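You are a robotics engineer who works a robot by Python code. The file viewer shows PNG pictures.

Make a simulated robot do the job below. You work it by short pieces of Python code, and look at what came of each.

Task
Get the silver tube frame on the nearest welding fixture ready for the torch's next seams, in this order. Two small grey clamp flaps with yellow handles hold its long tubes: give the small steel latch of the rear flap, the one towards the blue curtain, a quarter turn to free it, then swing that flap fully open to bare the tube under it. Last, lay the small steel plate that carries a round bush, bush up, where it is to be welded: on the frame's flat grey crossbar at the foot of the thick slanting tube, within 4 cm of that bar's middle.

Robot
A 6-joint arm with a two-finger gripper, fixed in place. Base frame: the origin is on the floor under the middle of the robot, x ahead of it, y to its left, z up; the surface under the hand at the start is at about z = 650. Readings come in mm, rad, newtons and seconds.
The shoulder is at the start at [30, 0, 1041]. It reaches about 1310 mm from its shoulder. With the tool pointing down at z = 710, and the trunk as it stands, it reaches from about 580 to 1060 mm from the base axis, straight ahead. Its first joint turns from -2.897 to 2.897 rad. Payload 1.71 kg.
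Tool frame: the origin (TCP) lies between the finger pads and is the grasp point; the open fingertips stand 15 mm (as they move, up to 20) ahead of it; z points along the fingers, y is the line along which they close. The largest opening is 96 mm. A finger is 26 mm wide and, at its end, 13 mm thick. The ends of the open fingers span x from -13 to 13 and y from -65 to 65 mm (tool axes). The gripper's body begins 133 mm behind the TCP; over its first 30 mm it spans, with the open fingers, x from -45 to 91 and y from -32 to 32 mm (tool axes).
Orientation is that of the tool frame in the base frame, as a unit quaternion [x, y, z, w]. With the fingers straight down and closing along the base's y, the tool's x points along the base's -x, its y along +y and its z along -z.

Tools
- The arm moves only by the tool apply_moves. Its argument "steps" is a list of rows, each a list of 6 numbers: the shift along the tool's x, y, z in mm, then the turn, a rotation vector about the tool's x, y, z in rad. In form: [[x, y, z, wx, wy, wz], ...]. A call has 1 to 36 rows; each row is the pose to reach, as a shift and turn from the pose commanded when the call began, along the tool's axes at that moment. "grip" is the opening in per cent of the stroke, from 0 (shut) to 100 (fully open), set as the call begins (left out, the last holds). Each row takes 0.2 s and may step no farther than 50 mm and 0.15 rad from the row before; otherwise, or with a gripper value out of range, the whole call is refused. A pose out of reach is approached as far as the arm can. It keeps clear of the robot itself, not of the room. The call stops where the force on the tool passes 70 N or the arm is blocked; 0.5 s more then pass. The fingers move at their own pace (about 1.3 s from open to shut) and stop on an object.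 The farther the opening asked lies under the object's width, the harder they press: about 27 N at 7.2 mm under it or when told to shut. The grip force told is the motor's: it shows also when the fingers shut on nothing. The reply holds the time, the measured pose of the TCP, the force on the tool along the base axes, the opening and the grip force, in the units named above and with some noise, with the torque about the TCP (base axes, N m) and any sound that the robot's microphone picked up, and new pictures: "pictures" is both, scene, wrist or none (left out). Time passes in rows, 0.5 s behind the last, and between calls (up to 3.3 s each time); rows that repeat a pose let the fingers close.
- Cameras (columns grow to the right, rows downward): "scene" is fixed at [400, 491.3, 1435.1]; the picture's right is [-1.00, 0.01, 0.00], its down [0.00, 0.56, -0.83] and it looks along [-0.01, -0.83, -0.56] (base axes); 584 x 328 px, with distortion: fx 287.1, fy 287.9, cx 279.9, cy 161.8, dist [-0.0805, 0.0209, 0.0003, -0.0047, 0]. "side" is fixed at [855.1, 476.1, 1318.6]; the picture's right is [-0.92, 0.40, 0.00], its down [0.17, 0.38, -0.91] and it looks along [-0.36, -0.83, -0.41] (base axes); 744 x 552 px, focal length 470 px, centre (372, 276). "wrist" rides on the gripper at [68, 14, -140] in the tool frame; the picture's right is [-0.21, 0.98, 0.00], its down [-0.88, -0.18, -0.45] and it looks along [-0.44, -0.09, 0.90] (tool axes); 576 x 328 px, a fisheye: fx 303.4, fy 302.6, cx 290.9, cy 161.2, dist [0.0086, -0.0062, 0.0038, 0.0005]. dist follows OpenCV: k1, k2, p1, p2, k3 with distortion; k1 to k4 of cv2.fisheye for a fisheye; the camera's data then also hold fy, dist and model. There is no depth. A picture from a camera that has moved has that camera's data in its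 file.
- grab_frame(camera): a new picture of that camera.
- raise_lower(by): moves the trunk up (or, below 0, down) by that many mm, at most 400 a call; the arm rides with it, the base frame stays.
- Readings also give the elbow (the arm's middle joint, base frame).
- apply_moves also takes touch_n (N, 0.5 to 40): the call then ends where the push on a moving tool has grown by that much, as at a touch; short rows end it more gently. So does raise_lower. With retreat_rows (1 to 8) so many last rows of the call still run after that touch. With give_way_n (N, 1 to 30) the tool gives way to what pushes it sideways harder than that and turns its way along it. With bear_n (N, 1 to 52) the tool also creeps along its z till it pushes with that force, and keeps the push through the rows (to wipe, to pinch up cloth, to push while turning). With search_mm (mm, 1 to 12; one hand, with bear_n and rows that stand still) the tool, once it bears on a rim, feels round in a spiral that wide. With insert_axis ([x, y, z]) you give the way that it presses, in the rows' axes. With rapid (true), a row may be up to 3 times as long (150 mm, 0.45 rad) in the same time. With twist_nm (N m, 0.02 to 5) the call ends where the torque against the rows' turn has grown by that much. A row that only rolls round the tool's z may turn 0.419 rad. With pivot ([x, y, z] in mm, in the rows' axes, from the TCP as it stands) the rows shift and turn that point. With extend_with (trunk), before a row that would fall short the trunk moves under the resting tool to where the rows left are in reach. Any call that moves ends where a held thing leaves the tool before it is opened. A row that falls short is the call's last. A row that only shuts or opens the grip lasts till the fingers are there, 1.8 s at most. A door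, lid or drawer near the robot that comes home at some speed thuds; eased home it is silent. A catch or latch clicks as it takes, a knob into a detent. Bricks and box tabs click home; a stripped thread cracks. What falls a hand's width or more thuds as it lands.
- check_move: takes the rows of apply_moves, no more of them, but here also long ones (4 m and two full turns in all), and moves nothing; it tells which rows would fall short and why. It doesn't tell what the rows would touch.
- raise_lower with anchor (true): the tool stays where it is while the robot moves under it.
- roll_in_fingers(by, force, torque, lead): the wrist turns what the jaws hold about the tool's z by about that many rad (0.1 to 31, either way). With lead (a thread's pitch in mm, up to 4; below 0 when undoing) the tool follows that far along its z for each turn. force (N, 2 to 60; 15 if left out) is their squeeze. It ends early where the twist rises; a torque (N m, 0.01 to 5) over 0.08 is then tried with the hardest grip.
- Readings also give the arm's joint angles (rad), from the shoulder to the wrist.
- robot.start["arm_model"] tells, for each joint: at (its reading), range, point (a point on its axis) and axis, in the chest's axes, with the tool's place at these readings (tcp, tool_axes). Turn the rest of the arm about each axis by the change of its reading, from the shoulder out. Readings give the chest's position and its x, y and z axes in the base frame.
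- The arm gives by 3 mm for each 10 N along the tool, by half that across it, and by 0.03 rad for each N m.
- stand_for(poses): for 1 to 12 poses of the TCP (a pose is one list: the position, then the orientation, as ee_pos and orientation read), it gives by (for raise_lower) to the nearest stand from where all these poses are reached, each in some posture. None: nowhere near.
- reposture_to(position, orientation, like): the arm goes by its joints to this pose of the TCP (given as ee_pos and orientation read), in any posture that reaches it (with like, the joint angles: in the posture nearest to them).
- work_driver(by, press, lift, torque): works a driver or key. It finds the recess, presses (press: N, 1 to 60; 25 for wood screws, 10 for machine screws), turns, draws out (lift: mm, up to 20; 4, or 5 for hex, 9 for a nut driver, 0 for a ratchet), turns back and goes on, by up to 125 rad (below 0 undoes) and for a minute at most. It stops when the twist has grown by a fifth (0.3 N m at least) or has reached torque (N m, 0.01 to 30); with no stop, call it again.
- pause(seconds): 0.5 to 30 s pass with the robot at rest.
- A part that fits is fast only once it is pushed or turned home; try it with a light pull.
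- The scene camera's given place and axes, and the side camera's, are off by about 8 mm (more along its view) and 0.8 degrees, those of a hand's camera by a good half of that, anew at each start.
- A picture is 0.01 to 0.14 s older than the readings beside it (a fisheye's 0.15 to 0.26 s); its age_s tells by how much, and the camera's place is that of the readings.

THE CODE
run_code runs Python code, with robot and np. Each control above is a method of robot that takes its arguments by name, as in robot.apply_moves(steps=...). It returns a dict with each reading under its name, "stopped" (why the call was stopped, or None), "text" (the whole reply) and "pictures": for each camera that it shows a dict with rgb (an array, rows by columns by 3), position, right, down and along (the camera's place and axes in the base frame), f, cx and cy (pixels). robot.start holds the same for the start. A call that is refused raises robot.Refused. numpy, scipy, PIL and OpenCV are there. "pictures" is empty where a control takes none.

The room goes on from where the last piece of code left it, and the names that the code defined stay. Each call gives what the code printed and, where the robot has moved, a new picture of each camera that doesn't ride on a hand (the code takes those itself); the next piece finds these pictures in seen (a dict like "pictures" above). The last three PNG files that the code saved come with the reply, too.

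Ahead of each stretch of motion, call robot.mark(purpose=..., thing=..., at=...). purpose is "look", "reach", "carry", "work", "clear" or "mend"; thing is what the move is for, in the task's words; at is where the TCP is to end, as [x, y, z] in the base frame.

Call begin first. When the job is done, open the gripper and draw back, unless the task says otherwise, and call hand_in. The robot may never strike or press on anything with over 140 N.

Request:
begin()

```text
The code runs in /workdir/runs/start0.
time: 0.0
ee_pos: [611.4, -57.3, 1220.1]
orientation: [0.0, 1.0, 0.0, -0.001]
wrist_force: [-0.3, -0.1, -0.3]
moment: [0.0, -0.04, 0.0]
opening: 96.0
finger_force: 0.0
joint angles: [0.101, 0.007, 0.0, 1.696, 0.002, 1.557, -0.101]
elbow: [33.9, 1.0, 1539.7]
trunk travel left (down, up): [-208.0, 182.0]
chest position: [16.2, -0.3, 1041.5]
chest axes: [[0.9999, 0.0002, -0.0156], [-0.0002, 1.0, 0.0], [0.0156, 0.0, 0.9999]]
at 0 s; pictures: scene, side
```

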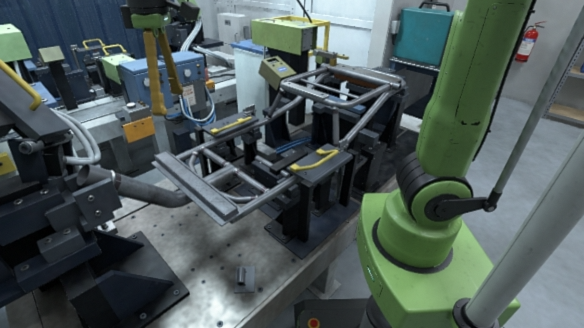

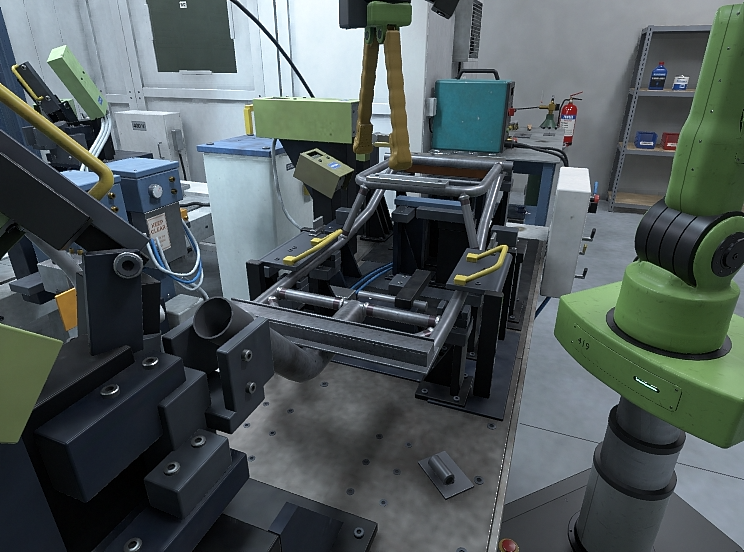

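```python
from PIL import Image
import cv2, json
print(robot.start.keys())
print(robot.start["arm_model"])
P={}
for c in ["scene","side","wrist"]:
    r=robot.grab_frame(camera=c)
    p=r["pictures"][c]; P[c]=p
    print(c,{k:v for k,v in p.items() if k!="rgb"})
    im=Image.fromarray(p["rgb"]); im.resize((im.width*(2 if c=="side" else 3),im.height*(2 if c=="side" else 3)),Image.LANCZOS).save(f"{c}0.png")
```

```text
dict_keys(['stopped', 'text', 'time', 'ee_pos', 'orientation', 'wrist_force', 'moment', 'opening', 'finger_force', 'joint angles', 'elbow', 'trunk travel left (down, up)', 'chest position', 'chest axes', 'pictures', 'arm_model'])
{'at': [0.10123, 0.00768, 0.0, 1.69698, 0.00122, 1.55631, -0.1014], 'range': [[-2.86234, 2.86234], [-0.90757, 1.46608], [0.0, 0.0], [0.48869, 2.9147], [-2.86234, 2.86234], [-2.00713, 2.00713], [-3.00197, 3.00197]], 'point': [[16.5, 0.0, -177.4], [13.7, 0.0, 0.6], [12.5, -0.1, 150.4], [9.7, -0.4, 499.8], [465.3, -46.6, 448.9], [564.8, -56.7, 450.5], [566.8, -56.7, 385.5]], 'axis': [[0.0156, 0.0, -0.9999], [0.0, 0.0, 0.0], [0.0, 0.0, 0.0], [0.0, 0.0, 0.0], [0.9948, -0.101, 0.0156], [0.101, 0.9949, 0.0029], [0.0303, -0.0002, -0.9996]], 'slides': [False, False, False, False, False, False, False], 'tcp': [572.4, -56.7, 198.6], 'tool_axes': [[-0.9996, -0.0002, -0.0303], [-0.0002, 1.0, -0.0002], [0.0303, -0.0002, -0.9996]]}
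scene {'position': array([ 400. ,  491.3, 1435.1]), 'right': array([-1.   ,  0.006,  0.   ]), 'down': array([ 0.0033,  0.5571, -0.8304]), 'along': array([-0.005 , -0.8304, -0.5571]), 'f': 287.1, 'cx': 279.9, 'cy': 161.8, 'fy': 287.9, 'dist': array([-0.0805,  0.0209,  0.0003, -0.0047,  0.    ]), 'model': 'radial', 'age_s': 0.095}
side {'position': array([ 855.1,  476.1, 1318.6]), 'right': array([-0.9164,  0.4003,  0.    ]), 'down': array([ 0.1652,  0.3782, -0.9109]), 'along': array([-0.3646, -0.8347, -0.4127]), 'f': 470.1, 'cx': 372.0, 'cy': 276.0, 'age_s': 0.12}
wrist {'position': array([ 541.9,  -43.4, 1361.9]), 'right': array([ 2.042e-01,  9.789e-01, -1.000e-04]), 'down': array([ 0.8774, -0.183 ,  0.4435]), 'along': array([ 0.4342, -0.0906, -0.8963]), 'f': 303.4, 'cx': 290.9, 'cy': 161.2, 'fy': 302.6, 'dist': array([ 0.0086, -0.0062,  0.0038,  0.0005]), 'model': 'fisheye', 'age_s': 0.19}
at 0 s; pictures: scene0.png, side0.png, wrist0.png
```

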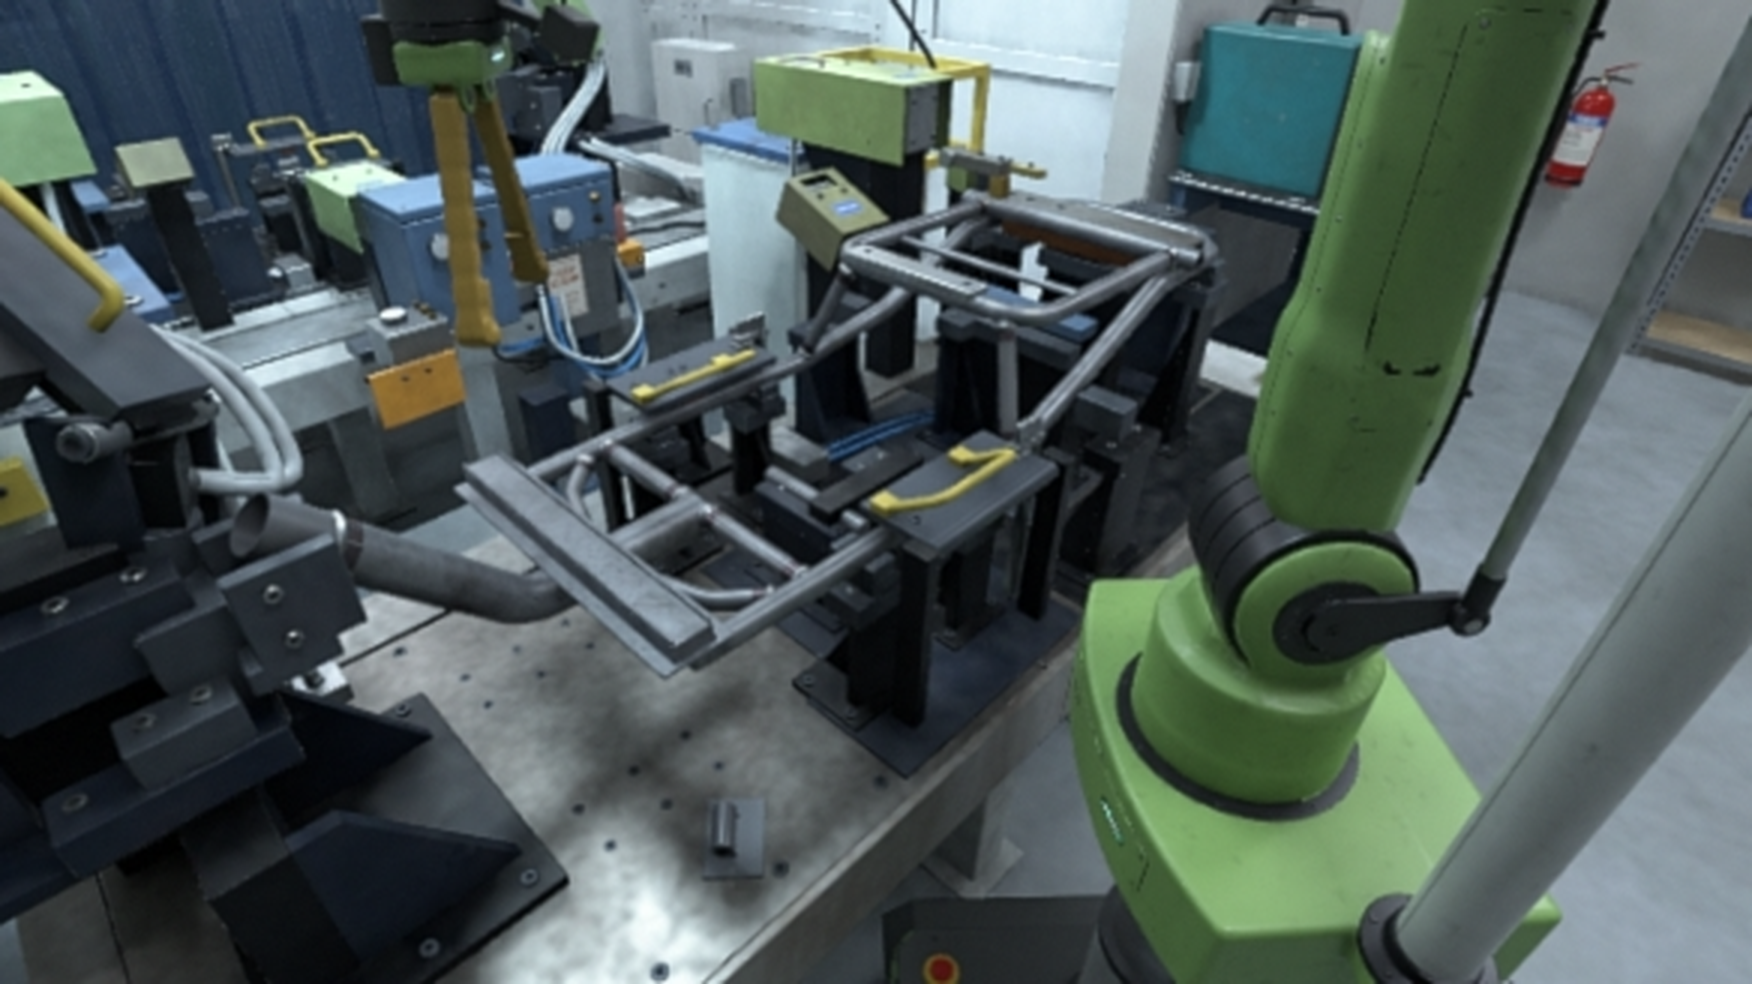

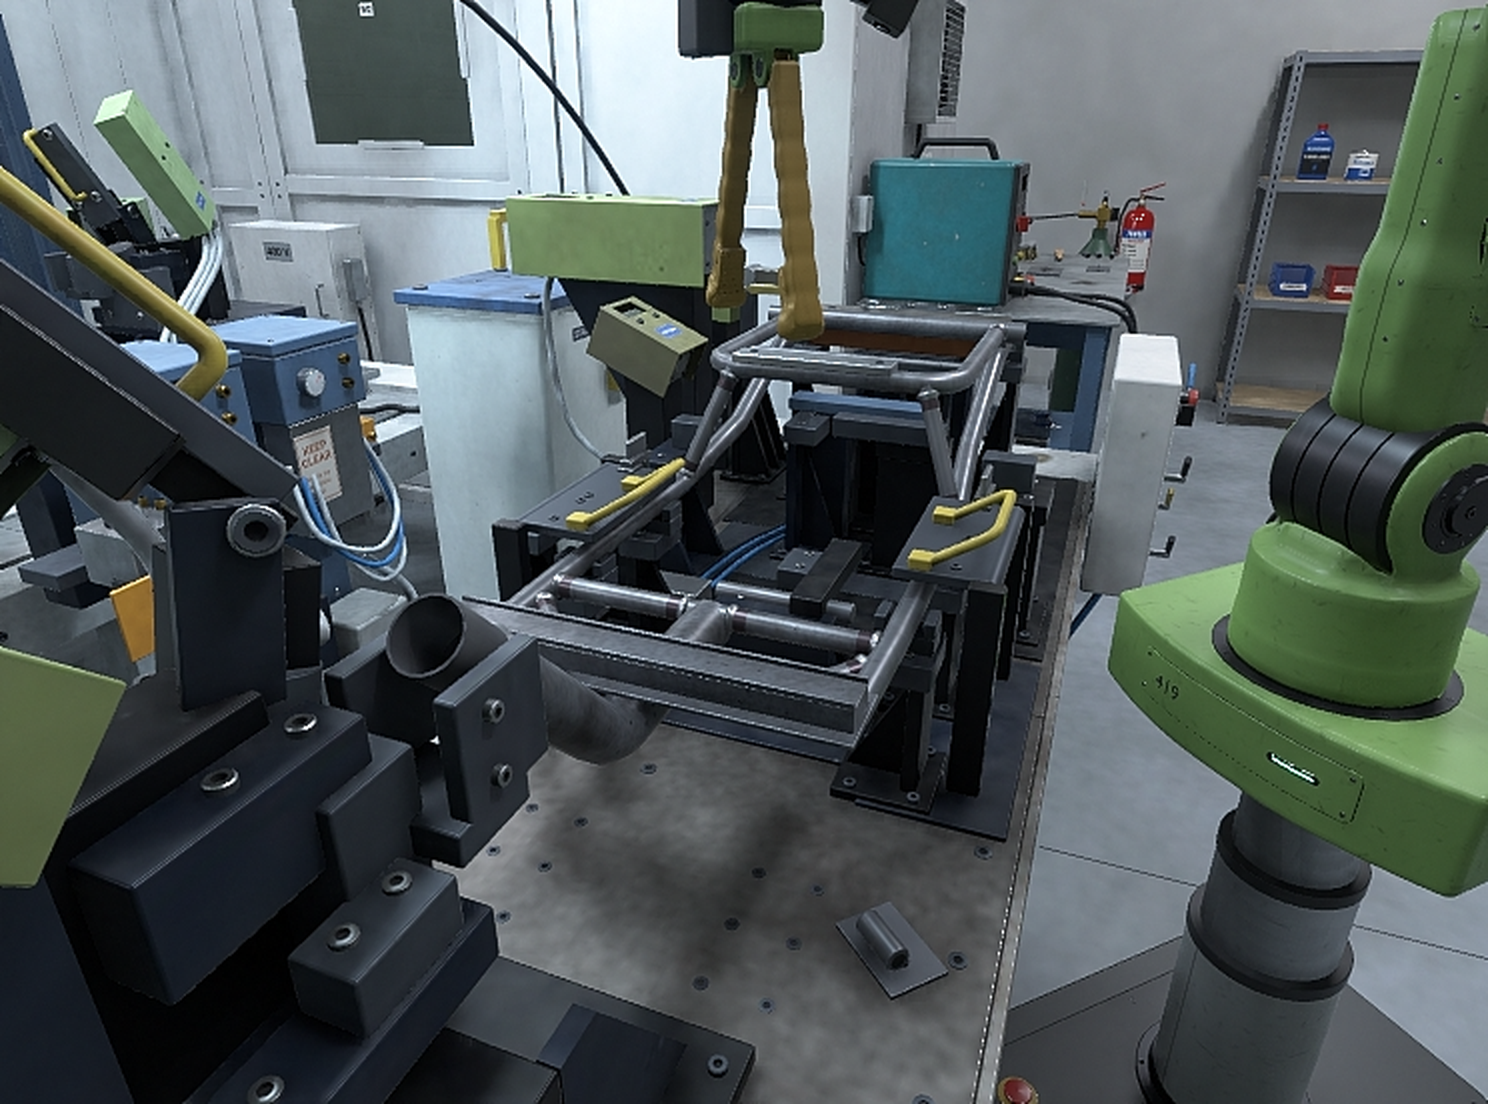

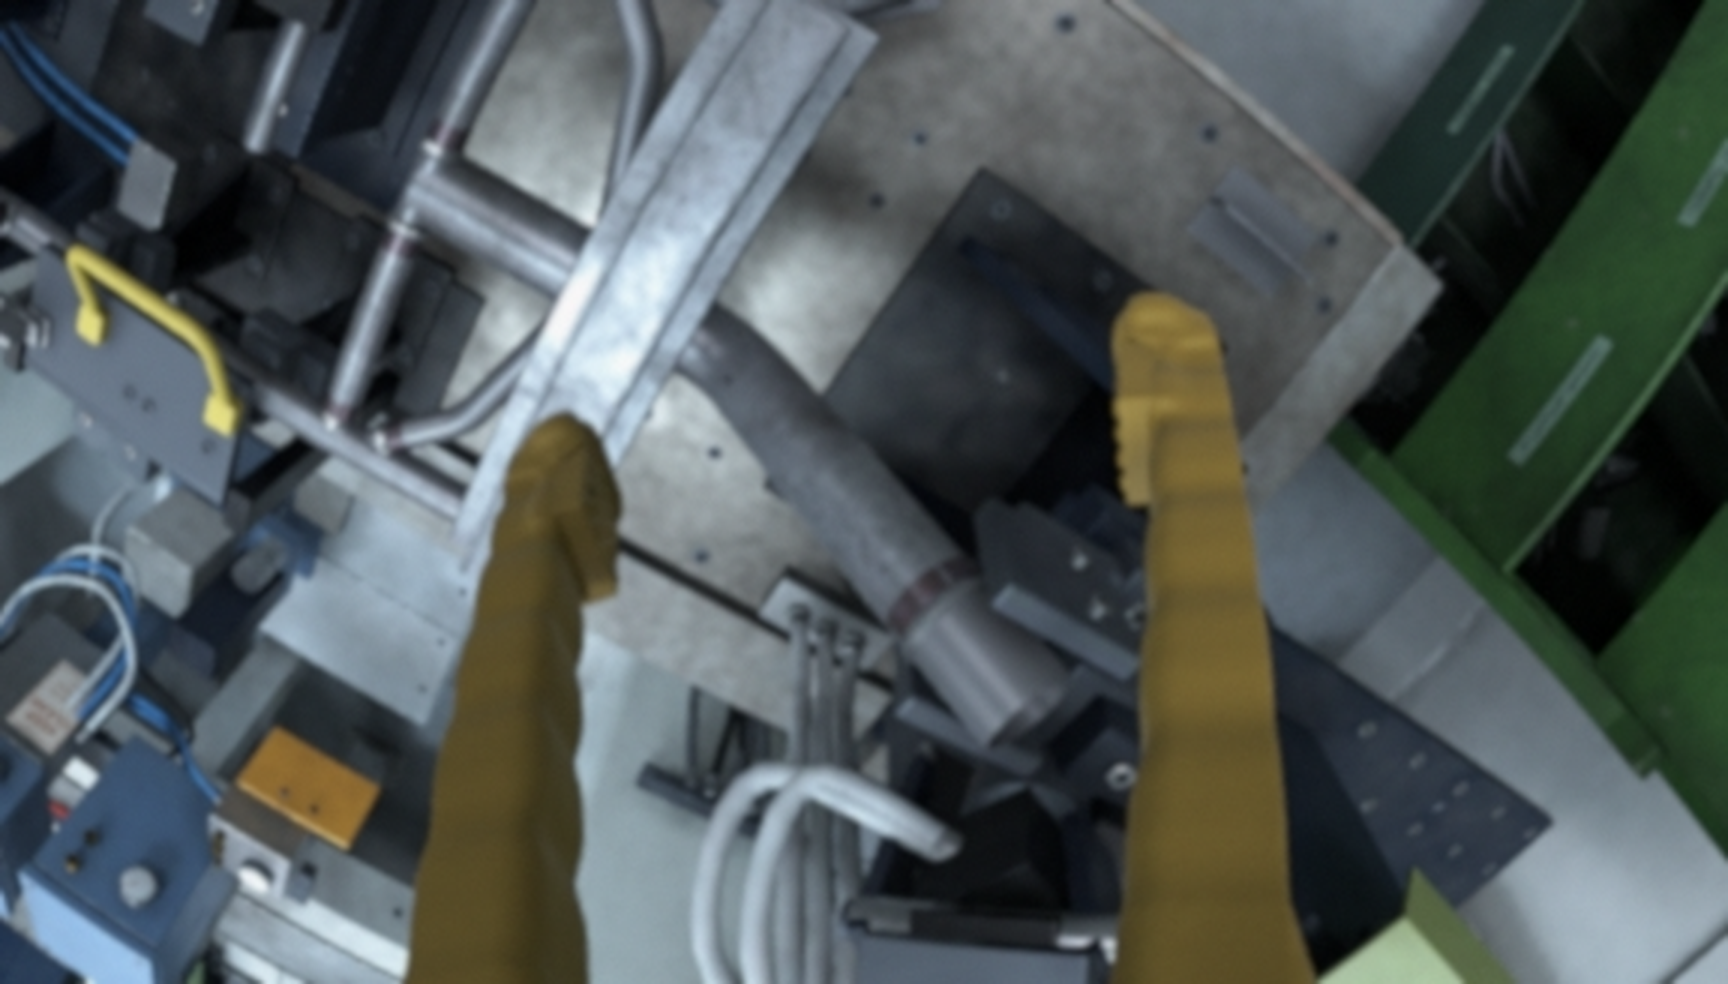

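```python
from scipy.spatial.transform import Rotation as R
def ray(p,u,v):
    K=np.array([[p['f'],0,p['cx']],[0,p.get('fy',p['f']),p['cy']],[0,0,1.]])
    pt=np.array([[[u,v]]],float)
    m=p.get('model')
    if m=='fisheye': x,y=cv2.fisheye.undistortPoints(pt,K,np.array(p['dist'],float))[0,0]
    elif m=='radial': x,y=cv2.undistortPointsIter(pt,K,np.array(p['dist'],float),None,None,(3,100,1e-9))[0,0]
    else: x,y=(u-p['cx'])/p['f'],(v-p['cy'])/p['f']
    d=x*np.array(p['right'])+y*np.array(p['down'])+np.array(p['along'])
    return np.array(p['position'],float),d/np.linalg.norm(d)
def proj(p,X):
    X=np.atleast_2d(np.array(X,float))-p['position']
    c=np.stack([X@p['right'],X@p['down'],X@p['along']],1)
    K=np.array([[p['f'],0,p['cx']],[0,p.get('fy',p['f']),p['cy']],[0,0,1.]])
    m=p.get('model')
    if m=='fisheye': o=cv2.fisheye.projectPoints(c[None],np.zeros(3),np.zeros(3),K,np.array(p['dist'],float))[0]
    else: o=cv2.projectPoints(c,np.zeros(3),np.zeros(3),K,np.array(p['dist'],float) if m else None)[0]
    return o.reshape(-1,2)
def tri(*obs):
    A=np.zeros((3,3));b=np.zeros(3);rs=[]
    for p,u,v in obs:
        o,d=ray(p,u,v);M=np.eye(3)-np.outer(d,d);A+=M;b+=M@o;rs.append((o,M))
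    X=np.linalg.solve(A,b)
    return X.round(1),[round(float(np.linalg.norm(M@(X-o))),1) for o,M in rs]
def onz(p,u,v,z):
    o,d=ray(p,u,v);return (o+d*(z-o[2])/d[2]).round(1)
from PIL import ImageDraw
def crop(p,x0,y0,x1,y1,s,name,grid=10,pts=None,gamma=1.0):
    a=p['rgb']
    if gamma!=1: a=(255*(a/255.)**gamma).astype(np.uint8)
    im=Image.fromarray(a).crop((x0,y0,x1,y1)).resize(((x1-x0)*s,(y1-y0)*s),Image.BICUBIC)
    d=ImageDraw.Draw(im)
    for x in range((x0//grid+1)*grid,x1,grid):
        X=(x-x0+.5)*s; d.line([(X,0),(X,8)],fill=(255,0,0)); d.text((X+2,8),str(x),fill=(255,255,0))
        for y in range((y0//grid+1)*grid,y1,grid):
            Y=(y-y0+.5)*s; d.point([(X,Y),(X+1,Y),(X,Y+1),(X-1,Y),(X,Y-1)],fill=(255,0,0))
    for y in range((y0//grid+1)*grid,y1,grid):
        Y=(y-y0+.5)*s; d.line([(0,Y),(8,Y)],fill=(255,0,0)); d.text((10,Y-5),str(y),fill=(255,255,0))
    if pts is not None:
        for u,v in proj(p,pts):
            X=(u-x0+.5)*s;Y=(v-y0+.5)*s; d.ellipse([X-3,Y-3,X+3,Y+3],outline=(0,255,0))
    im.save(name)
def avg(c,n=8):
    ps=[robot.grab_frame(camera=c)["pictures"][c] for i in range(n)]
    p=dict(ps[-1]); p['rgb']=np.mean([q['rgb'] for q in ps],0).round().astype(np.uint8); return p
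for c in P: P[c]=avg(c)
crop(P['scene'],180,90,290,160,12,'a.png')
crop(P['side'],235,200,365,300,10,'b.png')
crop(P['wrist'],0,60,130,190,8,'c.png')
```

```text
at 0 s; pictures: a.png, b.png, c.png
```

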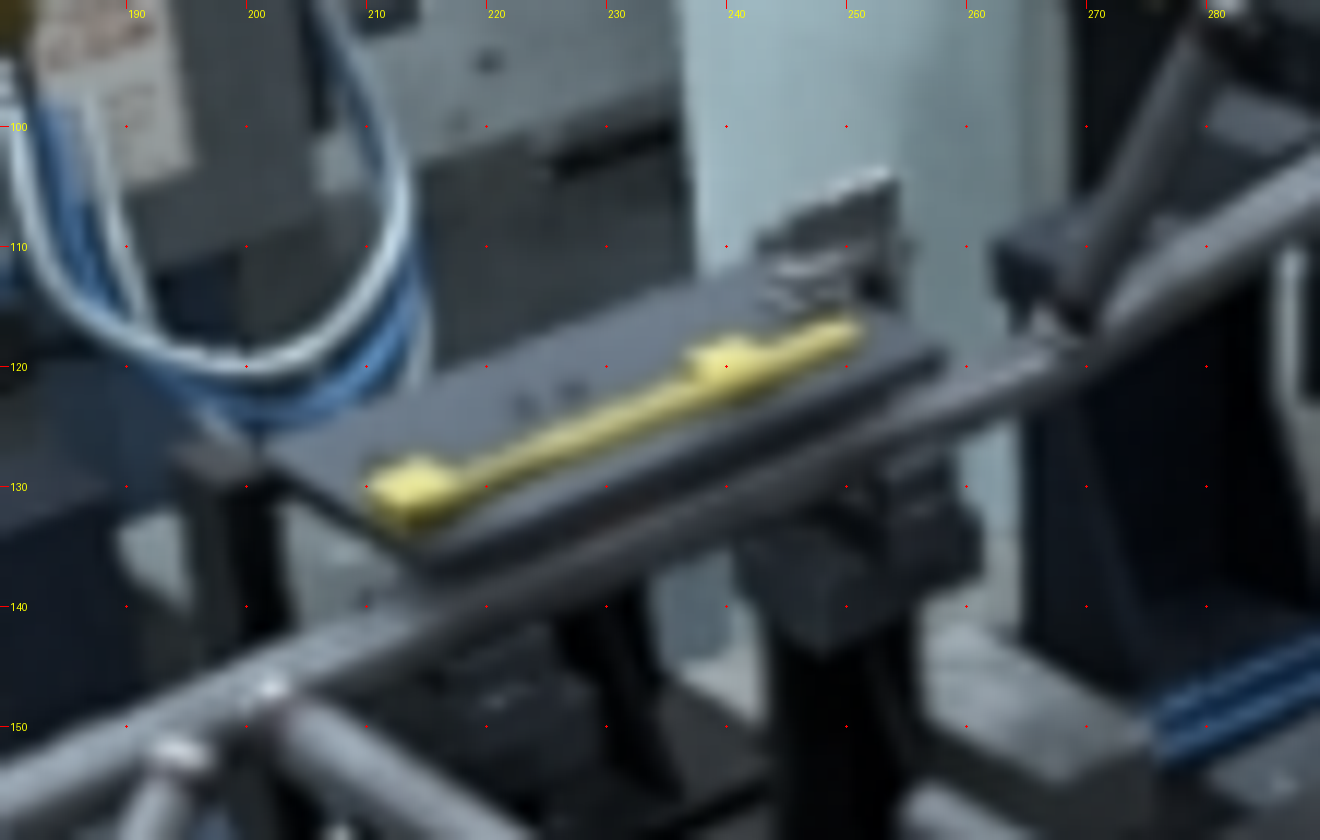

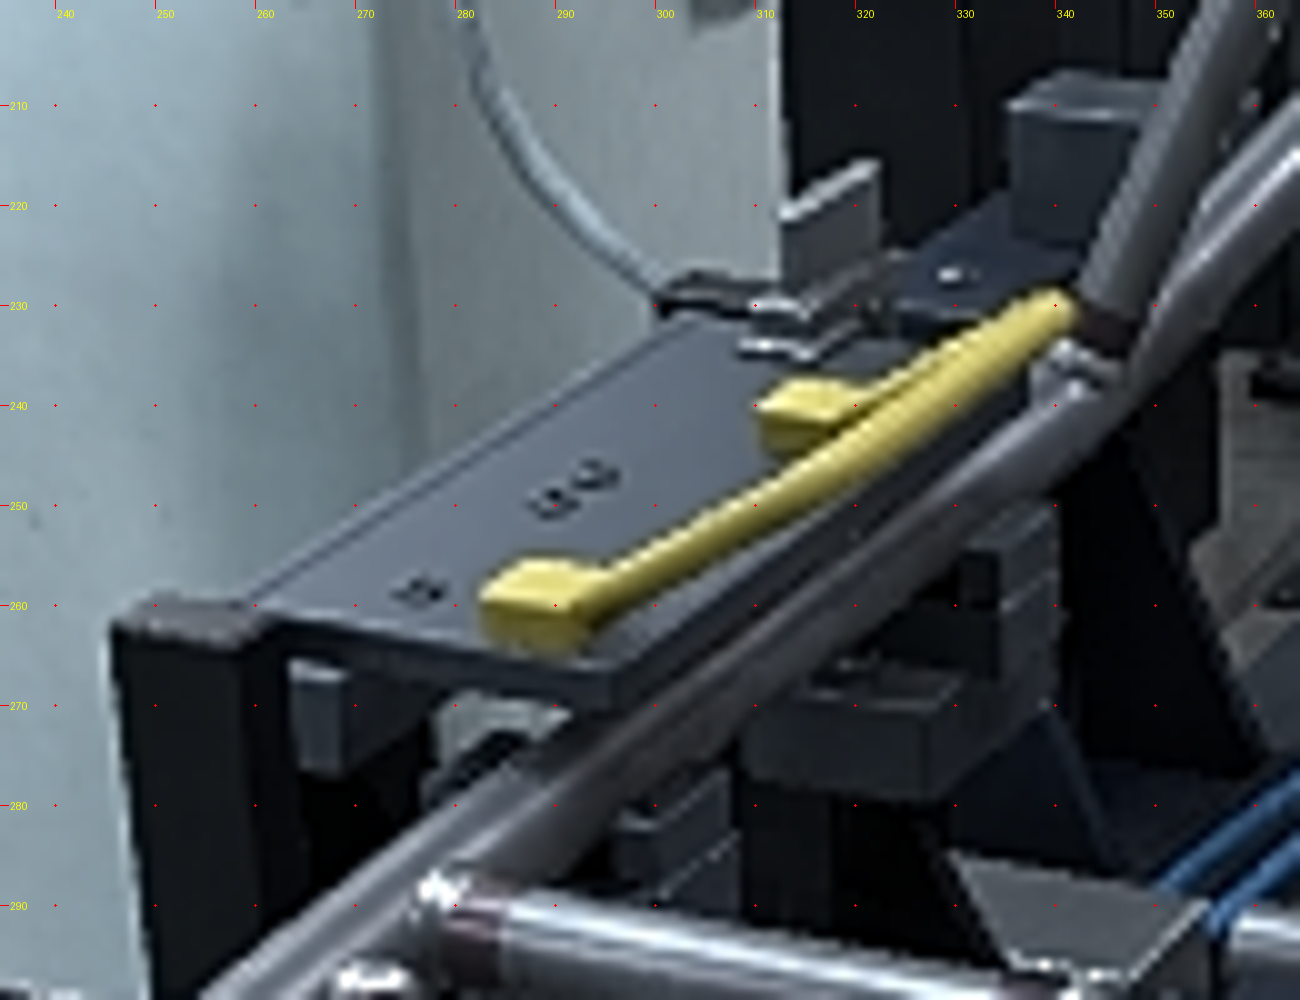

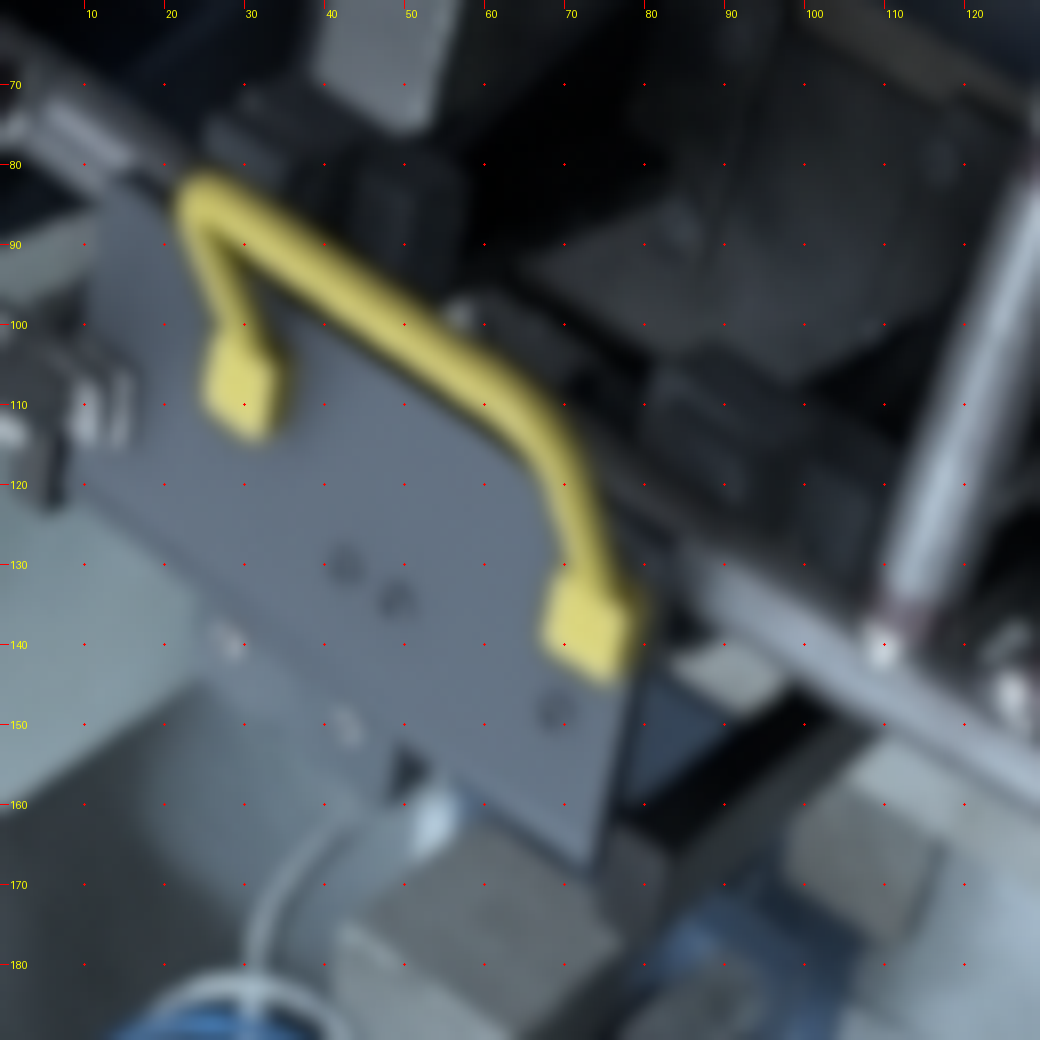

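```python
S,D,W=P['scene'],P['side'],P['wrist']
pts={
'foot_near':[(S,214,129.5),(D,288.5,258),(W,72.5,138)],
'foot_far':[(S,240.2,119.3),(D,315.5,239.3),(W,29.5,108)],
'hcorner_far':[(S,249.7,116.7),(D,340,230),(W,25,85)],
'flap_c_hinge_near':[(S,201.3,126.7),(D,259,259.7),(W,72.5,168)],
'flap_c_free_near':[(S,215,135.8),(D,295.5,266.5)],
'flap_c_free_far':[(S,258,118),(W,13,82)],
'flap_c_hinge_far':[(D,304,230.5),(W,9,120)],
'screw1':[(S,223.3,123.5),(D,289.7,249.7),(W,49,134.5)],
'screw2':[(S,227,122.3),(D,294,247),(W,42.5,130)],
'screw3':[(D,276.5,258.6),(W,68.7,148.5)],
'wing_top_far':[(S,253.5,104),(D,321.5,215.7)],
'wing_top_near':[(S,245,107.5),(D,313.3,220.5)],
'weld':[(S,202,147),(D,278,288.5),(W,109.7,140)],
}
for k,v in pts.items(): print(k,*tri(*v))
crop(D,410,435,485,510,12,'a.png')
crop(S,225,255,270,300,20,'b.png',grid=5)
crop(W,385,45,455,110,14,'c.png')
```

```text
foot_near [ 635.1 -476.6  928.8] [9.1, 4.7, 12.7]
foot_far [ 546.5 -559.   932.4] [7.1, 5.3, 11.5]
hcorner_far [ 503.4 -505.4  968. ] [6.1, 4.9, 9.1]
flap_c_hinge_near [ 694.3 -522.8  917.6] [10.0, 3.0, 11.3]
flap_c_free_near [ 634.1 -443.7  921.6] [2.5, 2.5]
flap_c_free_far [ 477.6 -561.7  943. ] [4.5, 4.5]
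flap_c_hinge_far [ 542.  -675.   912.1] [6.8, 6.8]
screw1 [ 613.6 -549.2  918.5] [8.0, 5.2, 12.4]
screw2 [ 600.1 -561.7  918.7] [8.1, 4.9, 12.5]
screw3 [ 650.5 -525.9  905.3] [7.0, 7.0]
wing_top_far [ 504.7 -655.5  959.1] [1.9, 1.9]
wing_top_near [ 537.5 -619.4  959.8] [0.9, 0.9]
weld [ 673.8 -426.9  882.9] [11.3, 4.6, 15.5]
at 0 s; pictures: a.png, b.png, c.png
```

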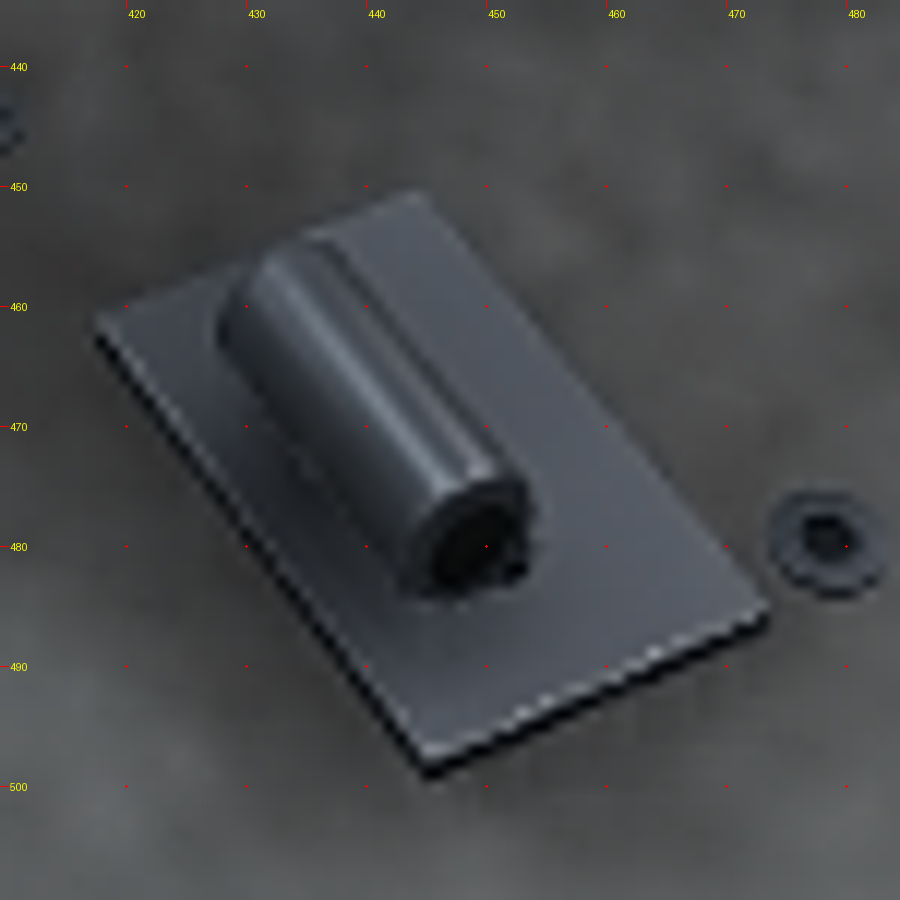

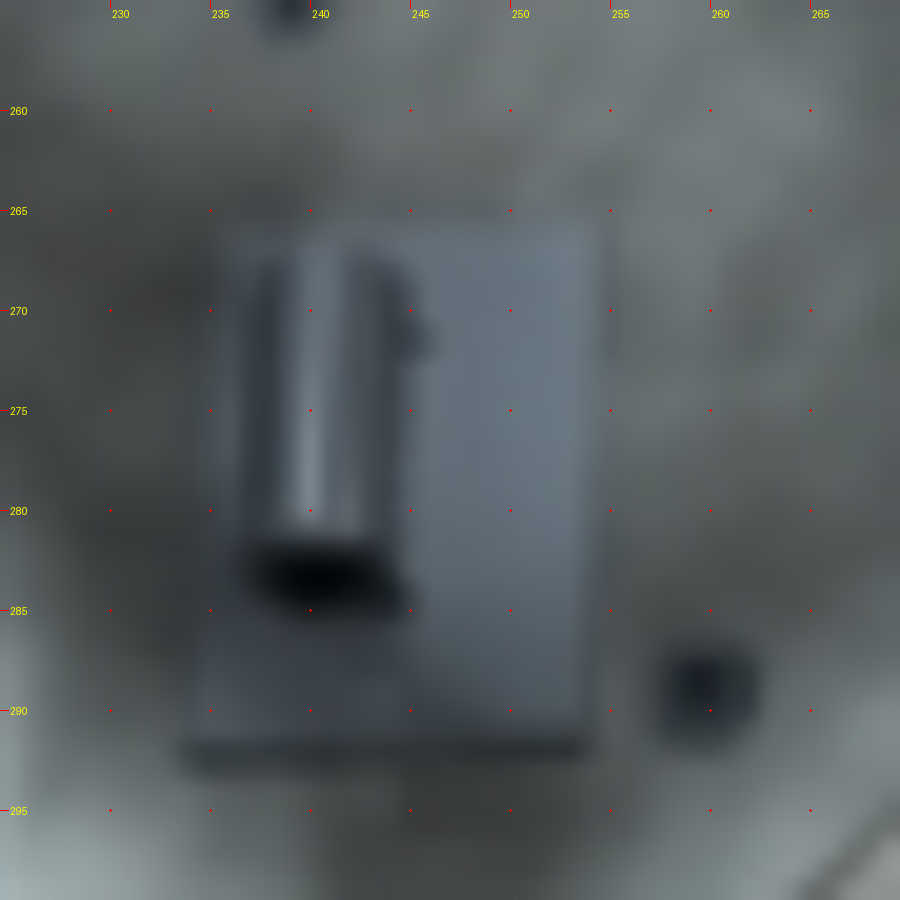

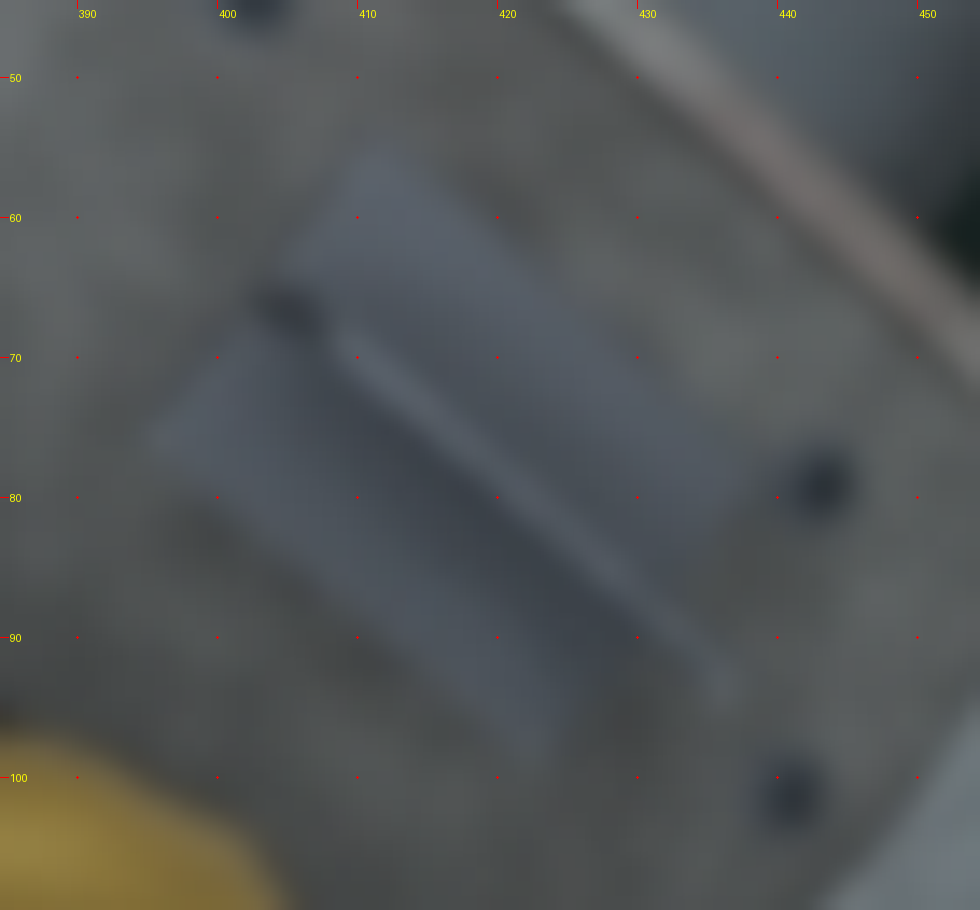

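```python
crop(D,220,270,460,410,6,'a.png')
crop(S,140,135,310,240,9,'b.png')
crop(W,120,0,320,200,6,'c.png')
```

```text
at 0 s; pictures: a.png, b.png, c.png
```

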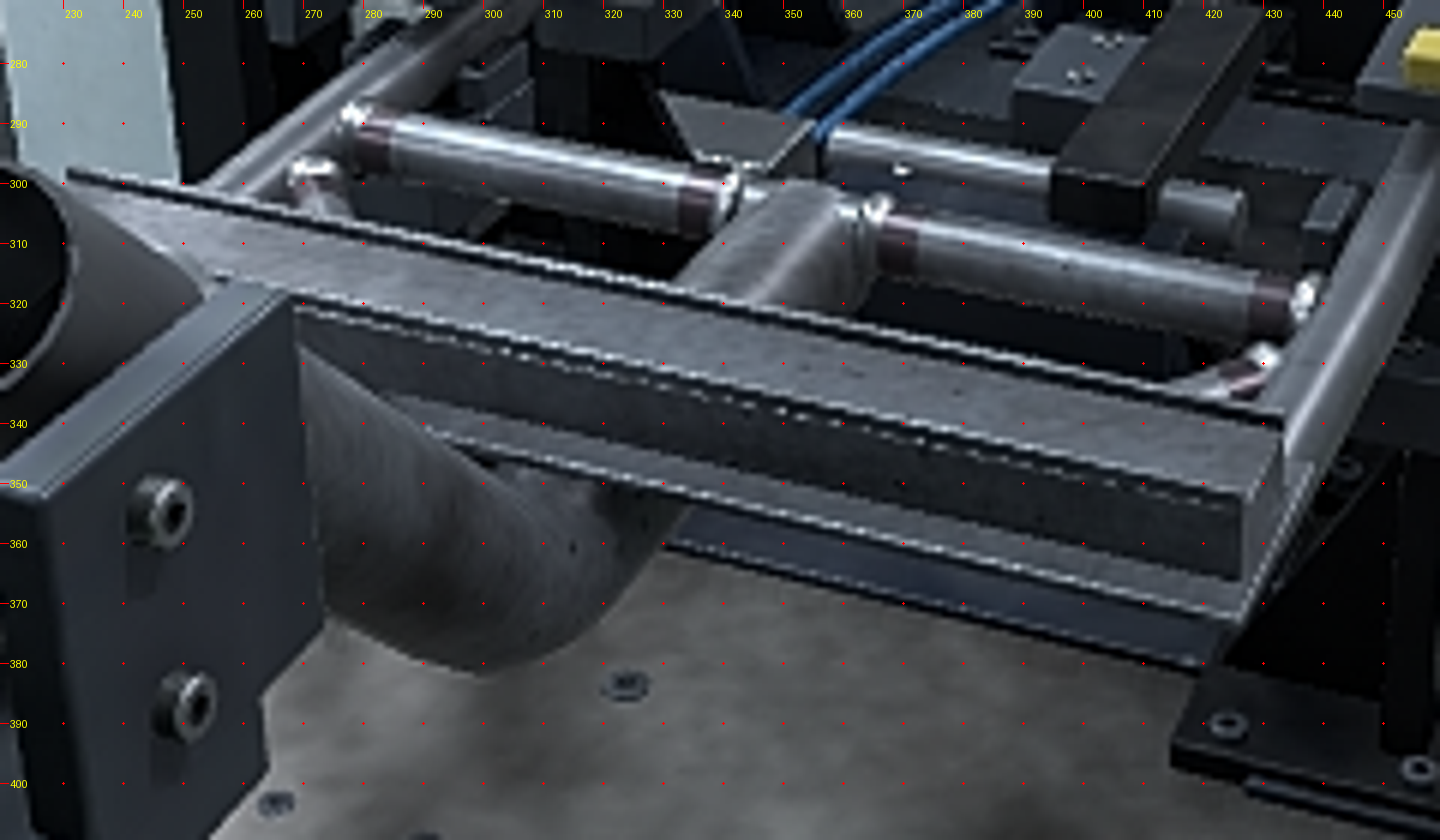

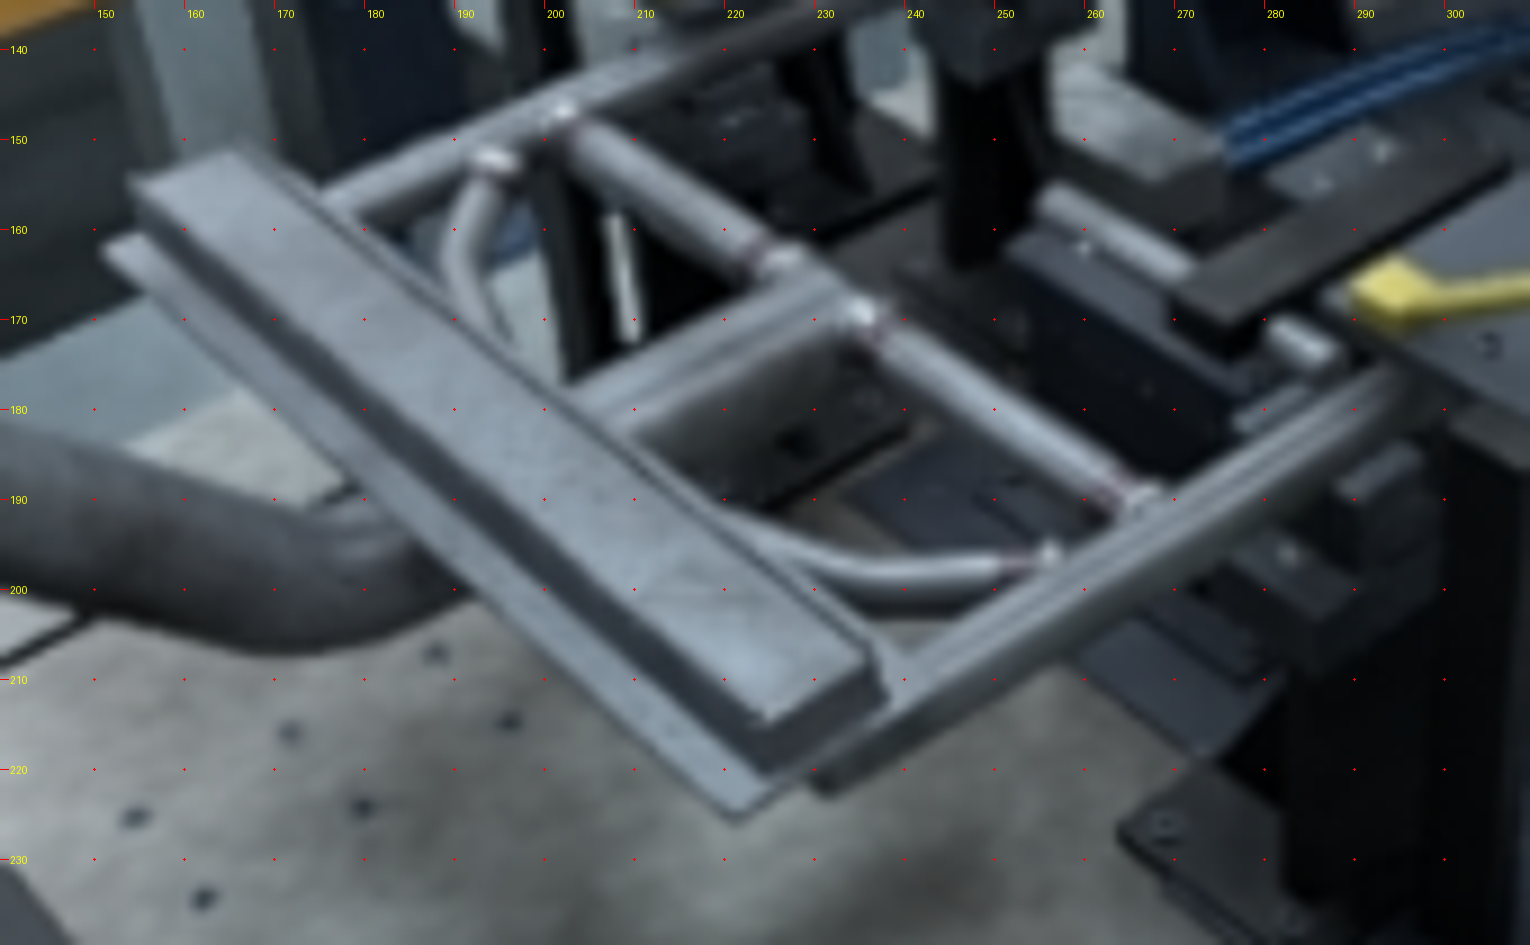

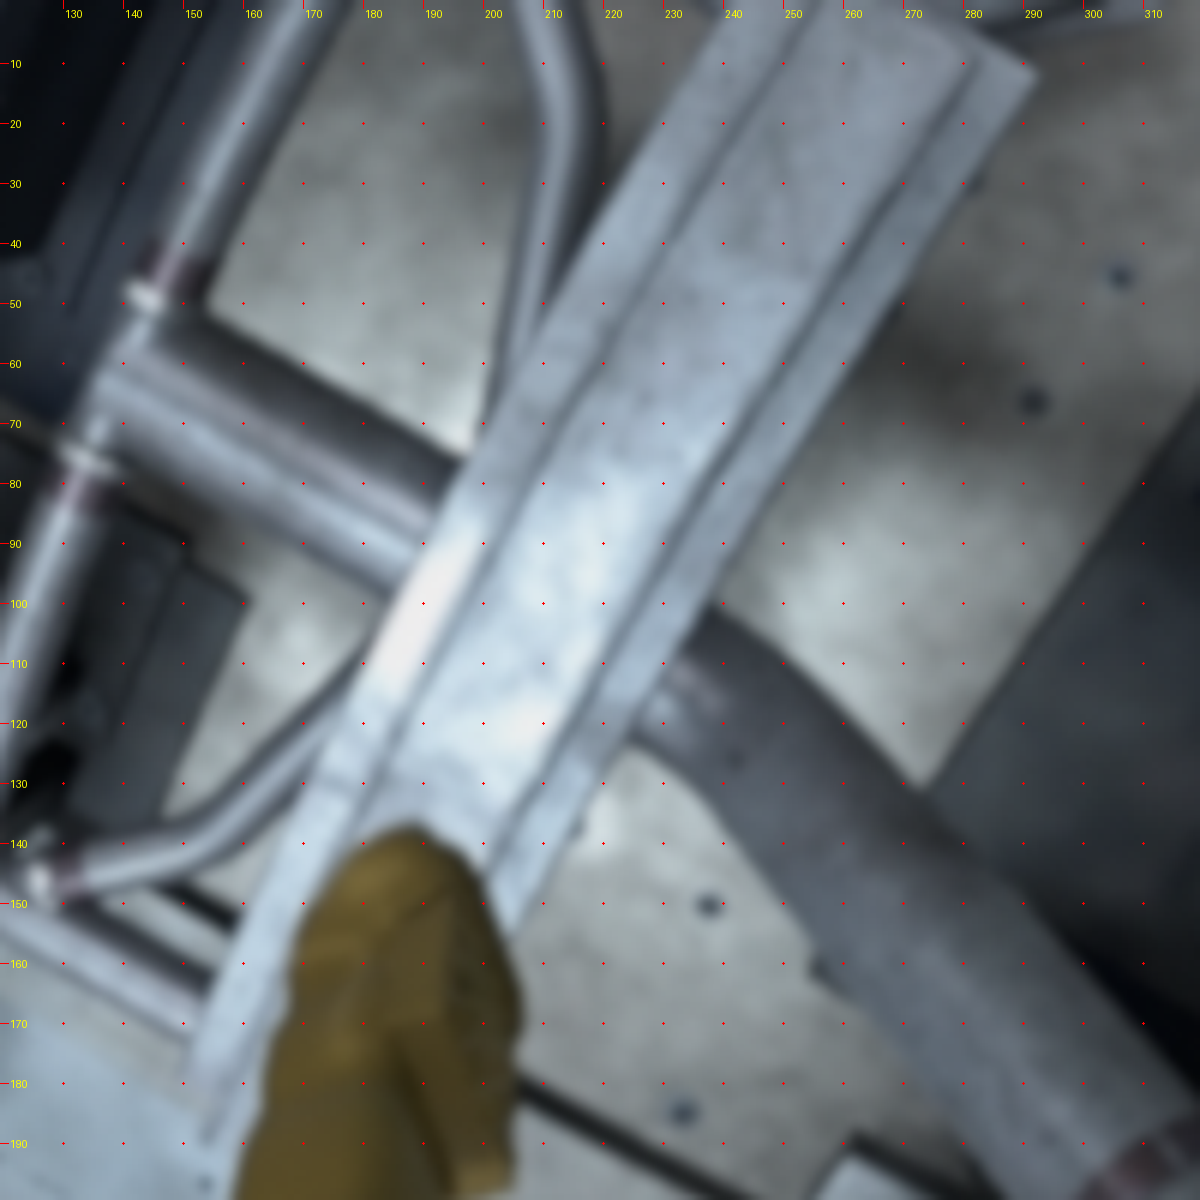

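```python
pts2={
'pl1':[(S,254.3,265.7),(D,444.3,450.3),(W,411.3,54.5)],
'pl2':[(S,253.7,290.8),(D,473.5,484.8),(W,438.5,78.7)],
'pl3':[(S,234,291.3),(D,445.2,497.7),(W,423,99.5)],
'pl4':[(S,235.3,266.3),(D,417.3,461.2),(W,394.7,75.7)],
'holeA':[(S,259.8,289),(D,478.4,479.4),(W,443,79)],
'bar_flange_near':[(S,221.2,225.3),(D,426,372.5),(W,292.5,11.5)],
'bar_top_near':[(S,224.3,214.8),(D,426,352),(W,282,6)],
'bar_top_near2':[(S,236,207),(D,433,338.5)],
'bar_top_far2':[(S,165.5,150.7),(D,231,298)],
'weld2':[(S,226.5,163.3),(D,341,299),(W,133.5,76)],
'weld3':[(S,235,169),(D,365.5,304),(W,144,49)],
'weld4':[(S,194.3,152),(D,271.5,297.3),(W,126,146)],
'weld5':[(S,266.5,189.5),(D,436.7,318.7)],
'holeB':[(S,188,207),(D,323.7,383.5)],
}
for k,v in pts2.items(): print(k,*tri(*v))
print(onz(S,154,155.3,905),onz(S,165.5,150.7,905),onz(S,224.3,214.8,905),onz(S,236,207,905))
```

```text
pl1 [555.3 109.4 894.5] [102.3, 42.6, 68.5]
pl2 [568.2 163.3 901.6] [117.6, 32.3, 94.5]
pl3 [604.9 146.4 878.8] [109.9, 25.4, 95.3]
pl4 [592.5  89.2 869. ] [92.5, 32.8, 66.4]
holeA [562.  166.3 913.5] [124.4, 35.8, 98.8]
bar_flange_near [538.6 -35.8 886.4] [10.5, 2.3, 12.3]
bar_top_near [529.8 -49.7 912. ] [10.7, 4.3, 13.7]
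bar_top_near2 [511.7 -67.4 920.5] [1.6, 1.6]
bar_top_far2 [ 784.2 -337.5  924.6] [1.3, 1.3]
weld2 [ 569.8 -323.1  884.1] [8.0, 4.3, 11.8]
weld3 [ 533.4 -285.1  886.1] [10.3, 3.9, 13.6]
weld4 [ 695.2 -396.5  880.2] [11.8, 4.1, 15.6]
weld5 [ 436.2 -181.   882.8] [0.9, 0.9]
holeB [ 673.2 -147.9  835.5] [6.2, 6.2]
[ 830.8 -341.9  905. ] [ 800.1 -371.9  905. ] [541.5 -52.3 905. ] [514.5 -81.9 905. ]
at 0 s; pictures: none, as the robot has not moved
```

```python
for k in ['pl1','pl2','pl3','pl4','holeA']:
    v=pts2[k]; X,e=tri(*v[:2]); print(k,X,e,proj(W,X).round(1),onz(*v[0],652),onz(*v[1],652),onz(*v[2],652))
crop(W,280,0,576,200,5,'a.png',grid=20)
crop(D,200,330,560,552,4,'b.png',grid=20)
crop(S,60,170,360,328,5,'c.png',grid=20)
```

```text
pl1 [475.6 -63.4 677.3] [1.0, 1.0] [[275.5  -4.9]] [478.  -80.6 652. ] [460.4 -86.1 652. ] [663.  228.3 652. ]
pl2 [471.6  22.1 677.4] [1.0, 1.0] [[314.1 -14.1]] [473.8   7.6 652. ] [456.2   2.8 652. ] [733.4 298.2 652. ]
pl3 [527.9  23.8 676.6] [0.4, 0.4] [[319.9  10.2]] [532.    9.1 652. ] [515.3   6.  652. ] [782.3 250.3 652. ]
pl4 [533.9 -59.3 679.3] [0.6, 0.6] [[283.   19.9]] [538.6 -78.5 652. ] [520. -83. 652.] [709.9 179.  652. ]
holeA [454.8  13.2 672.9] [1.4, 1.4] [[308.4 -20.4]] [456.1   1.8 652. ] [441.6  -3.5 652. ] [735.8 311.4 652. ]
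at 0 s; pictures: a.png, b.png, c.png
```

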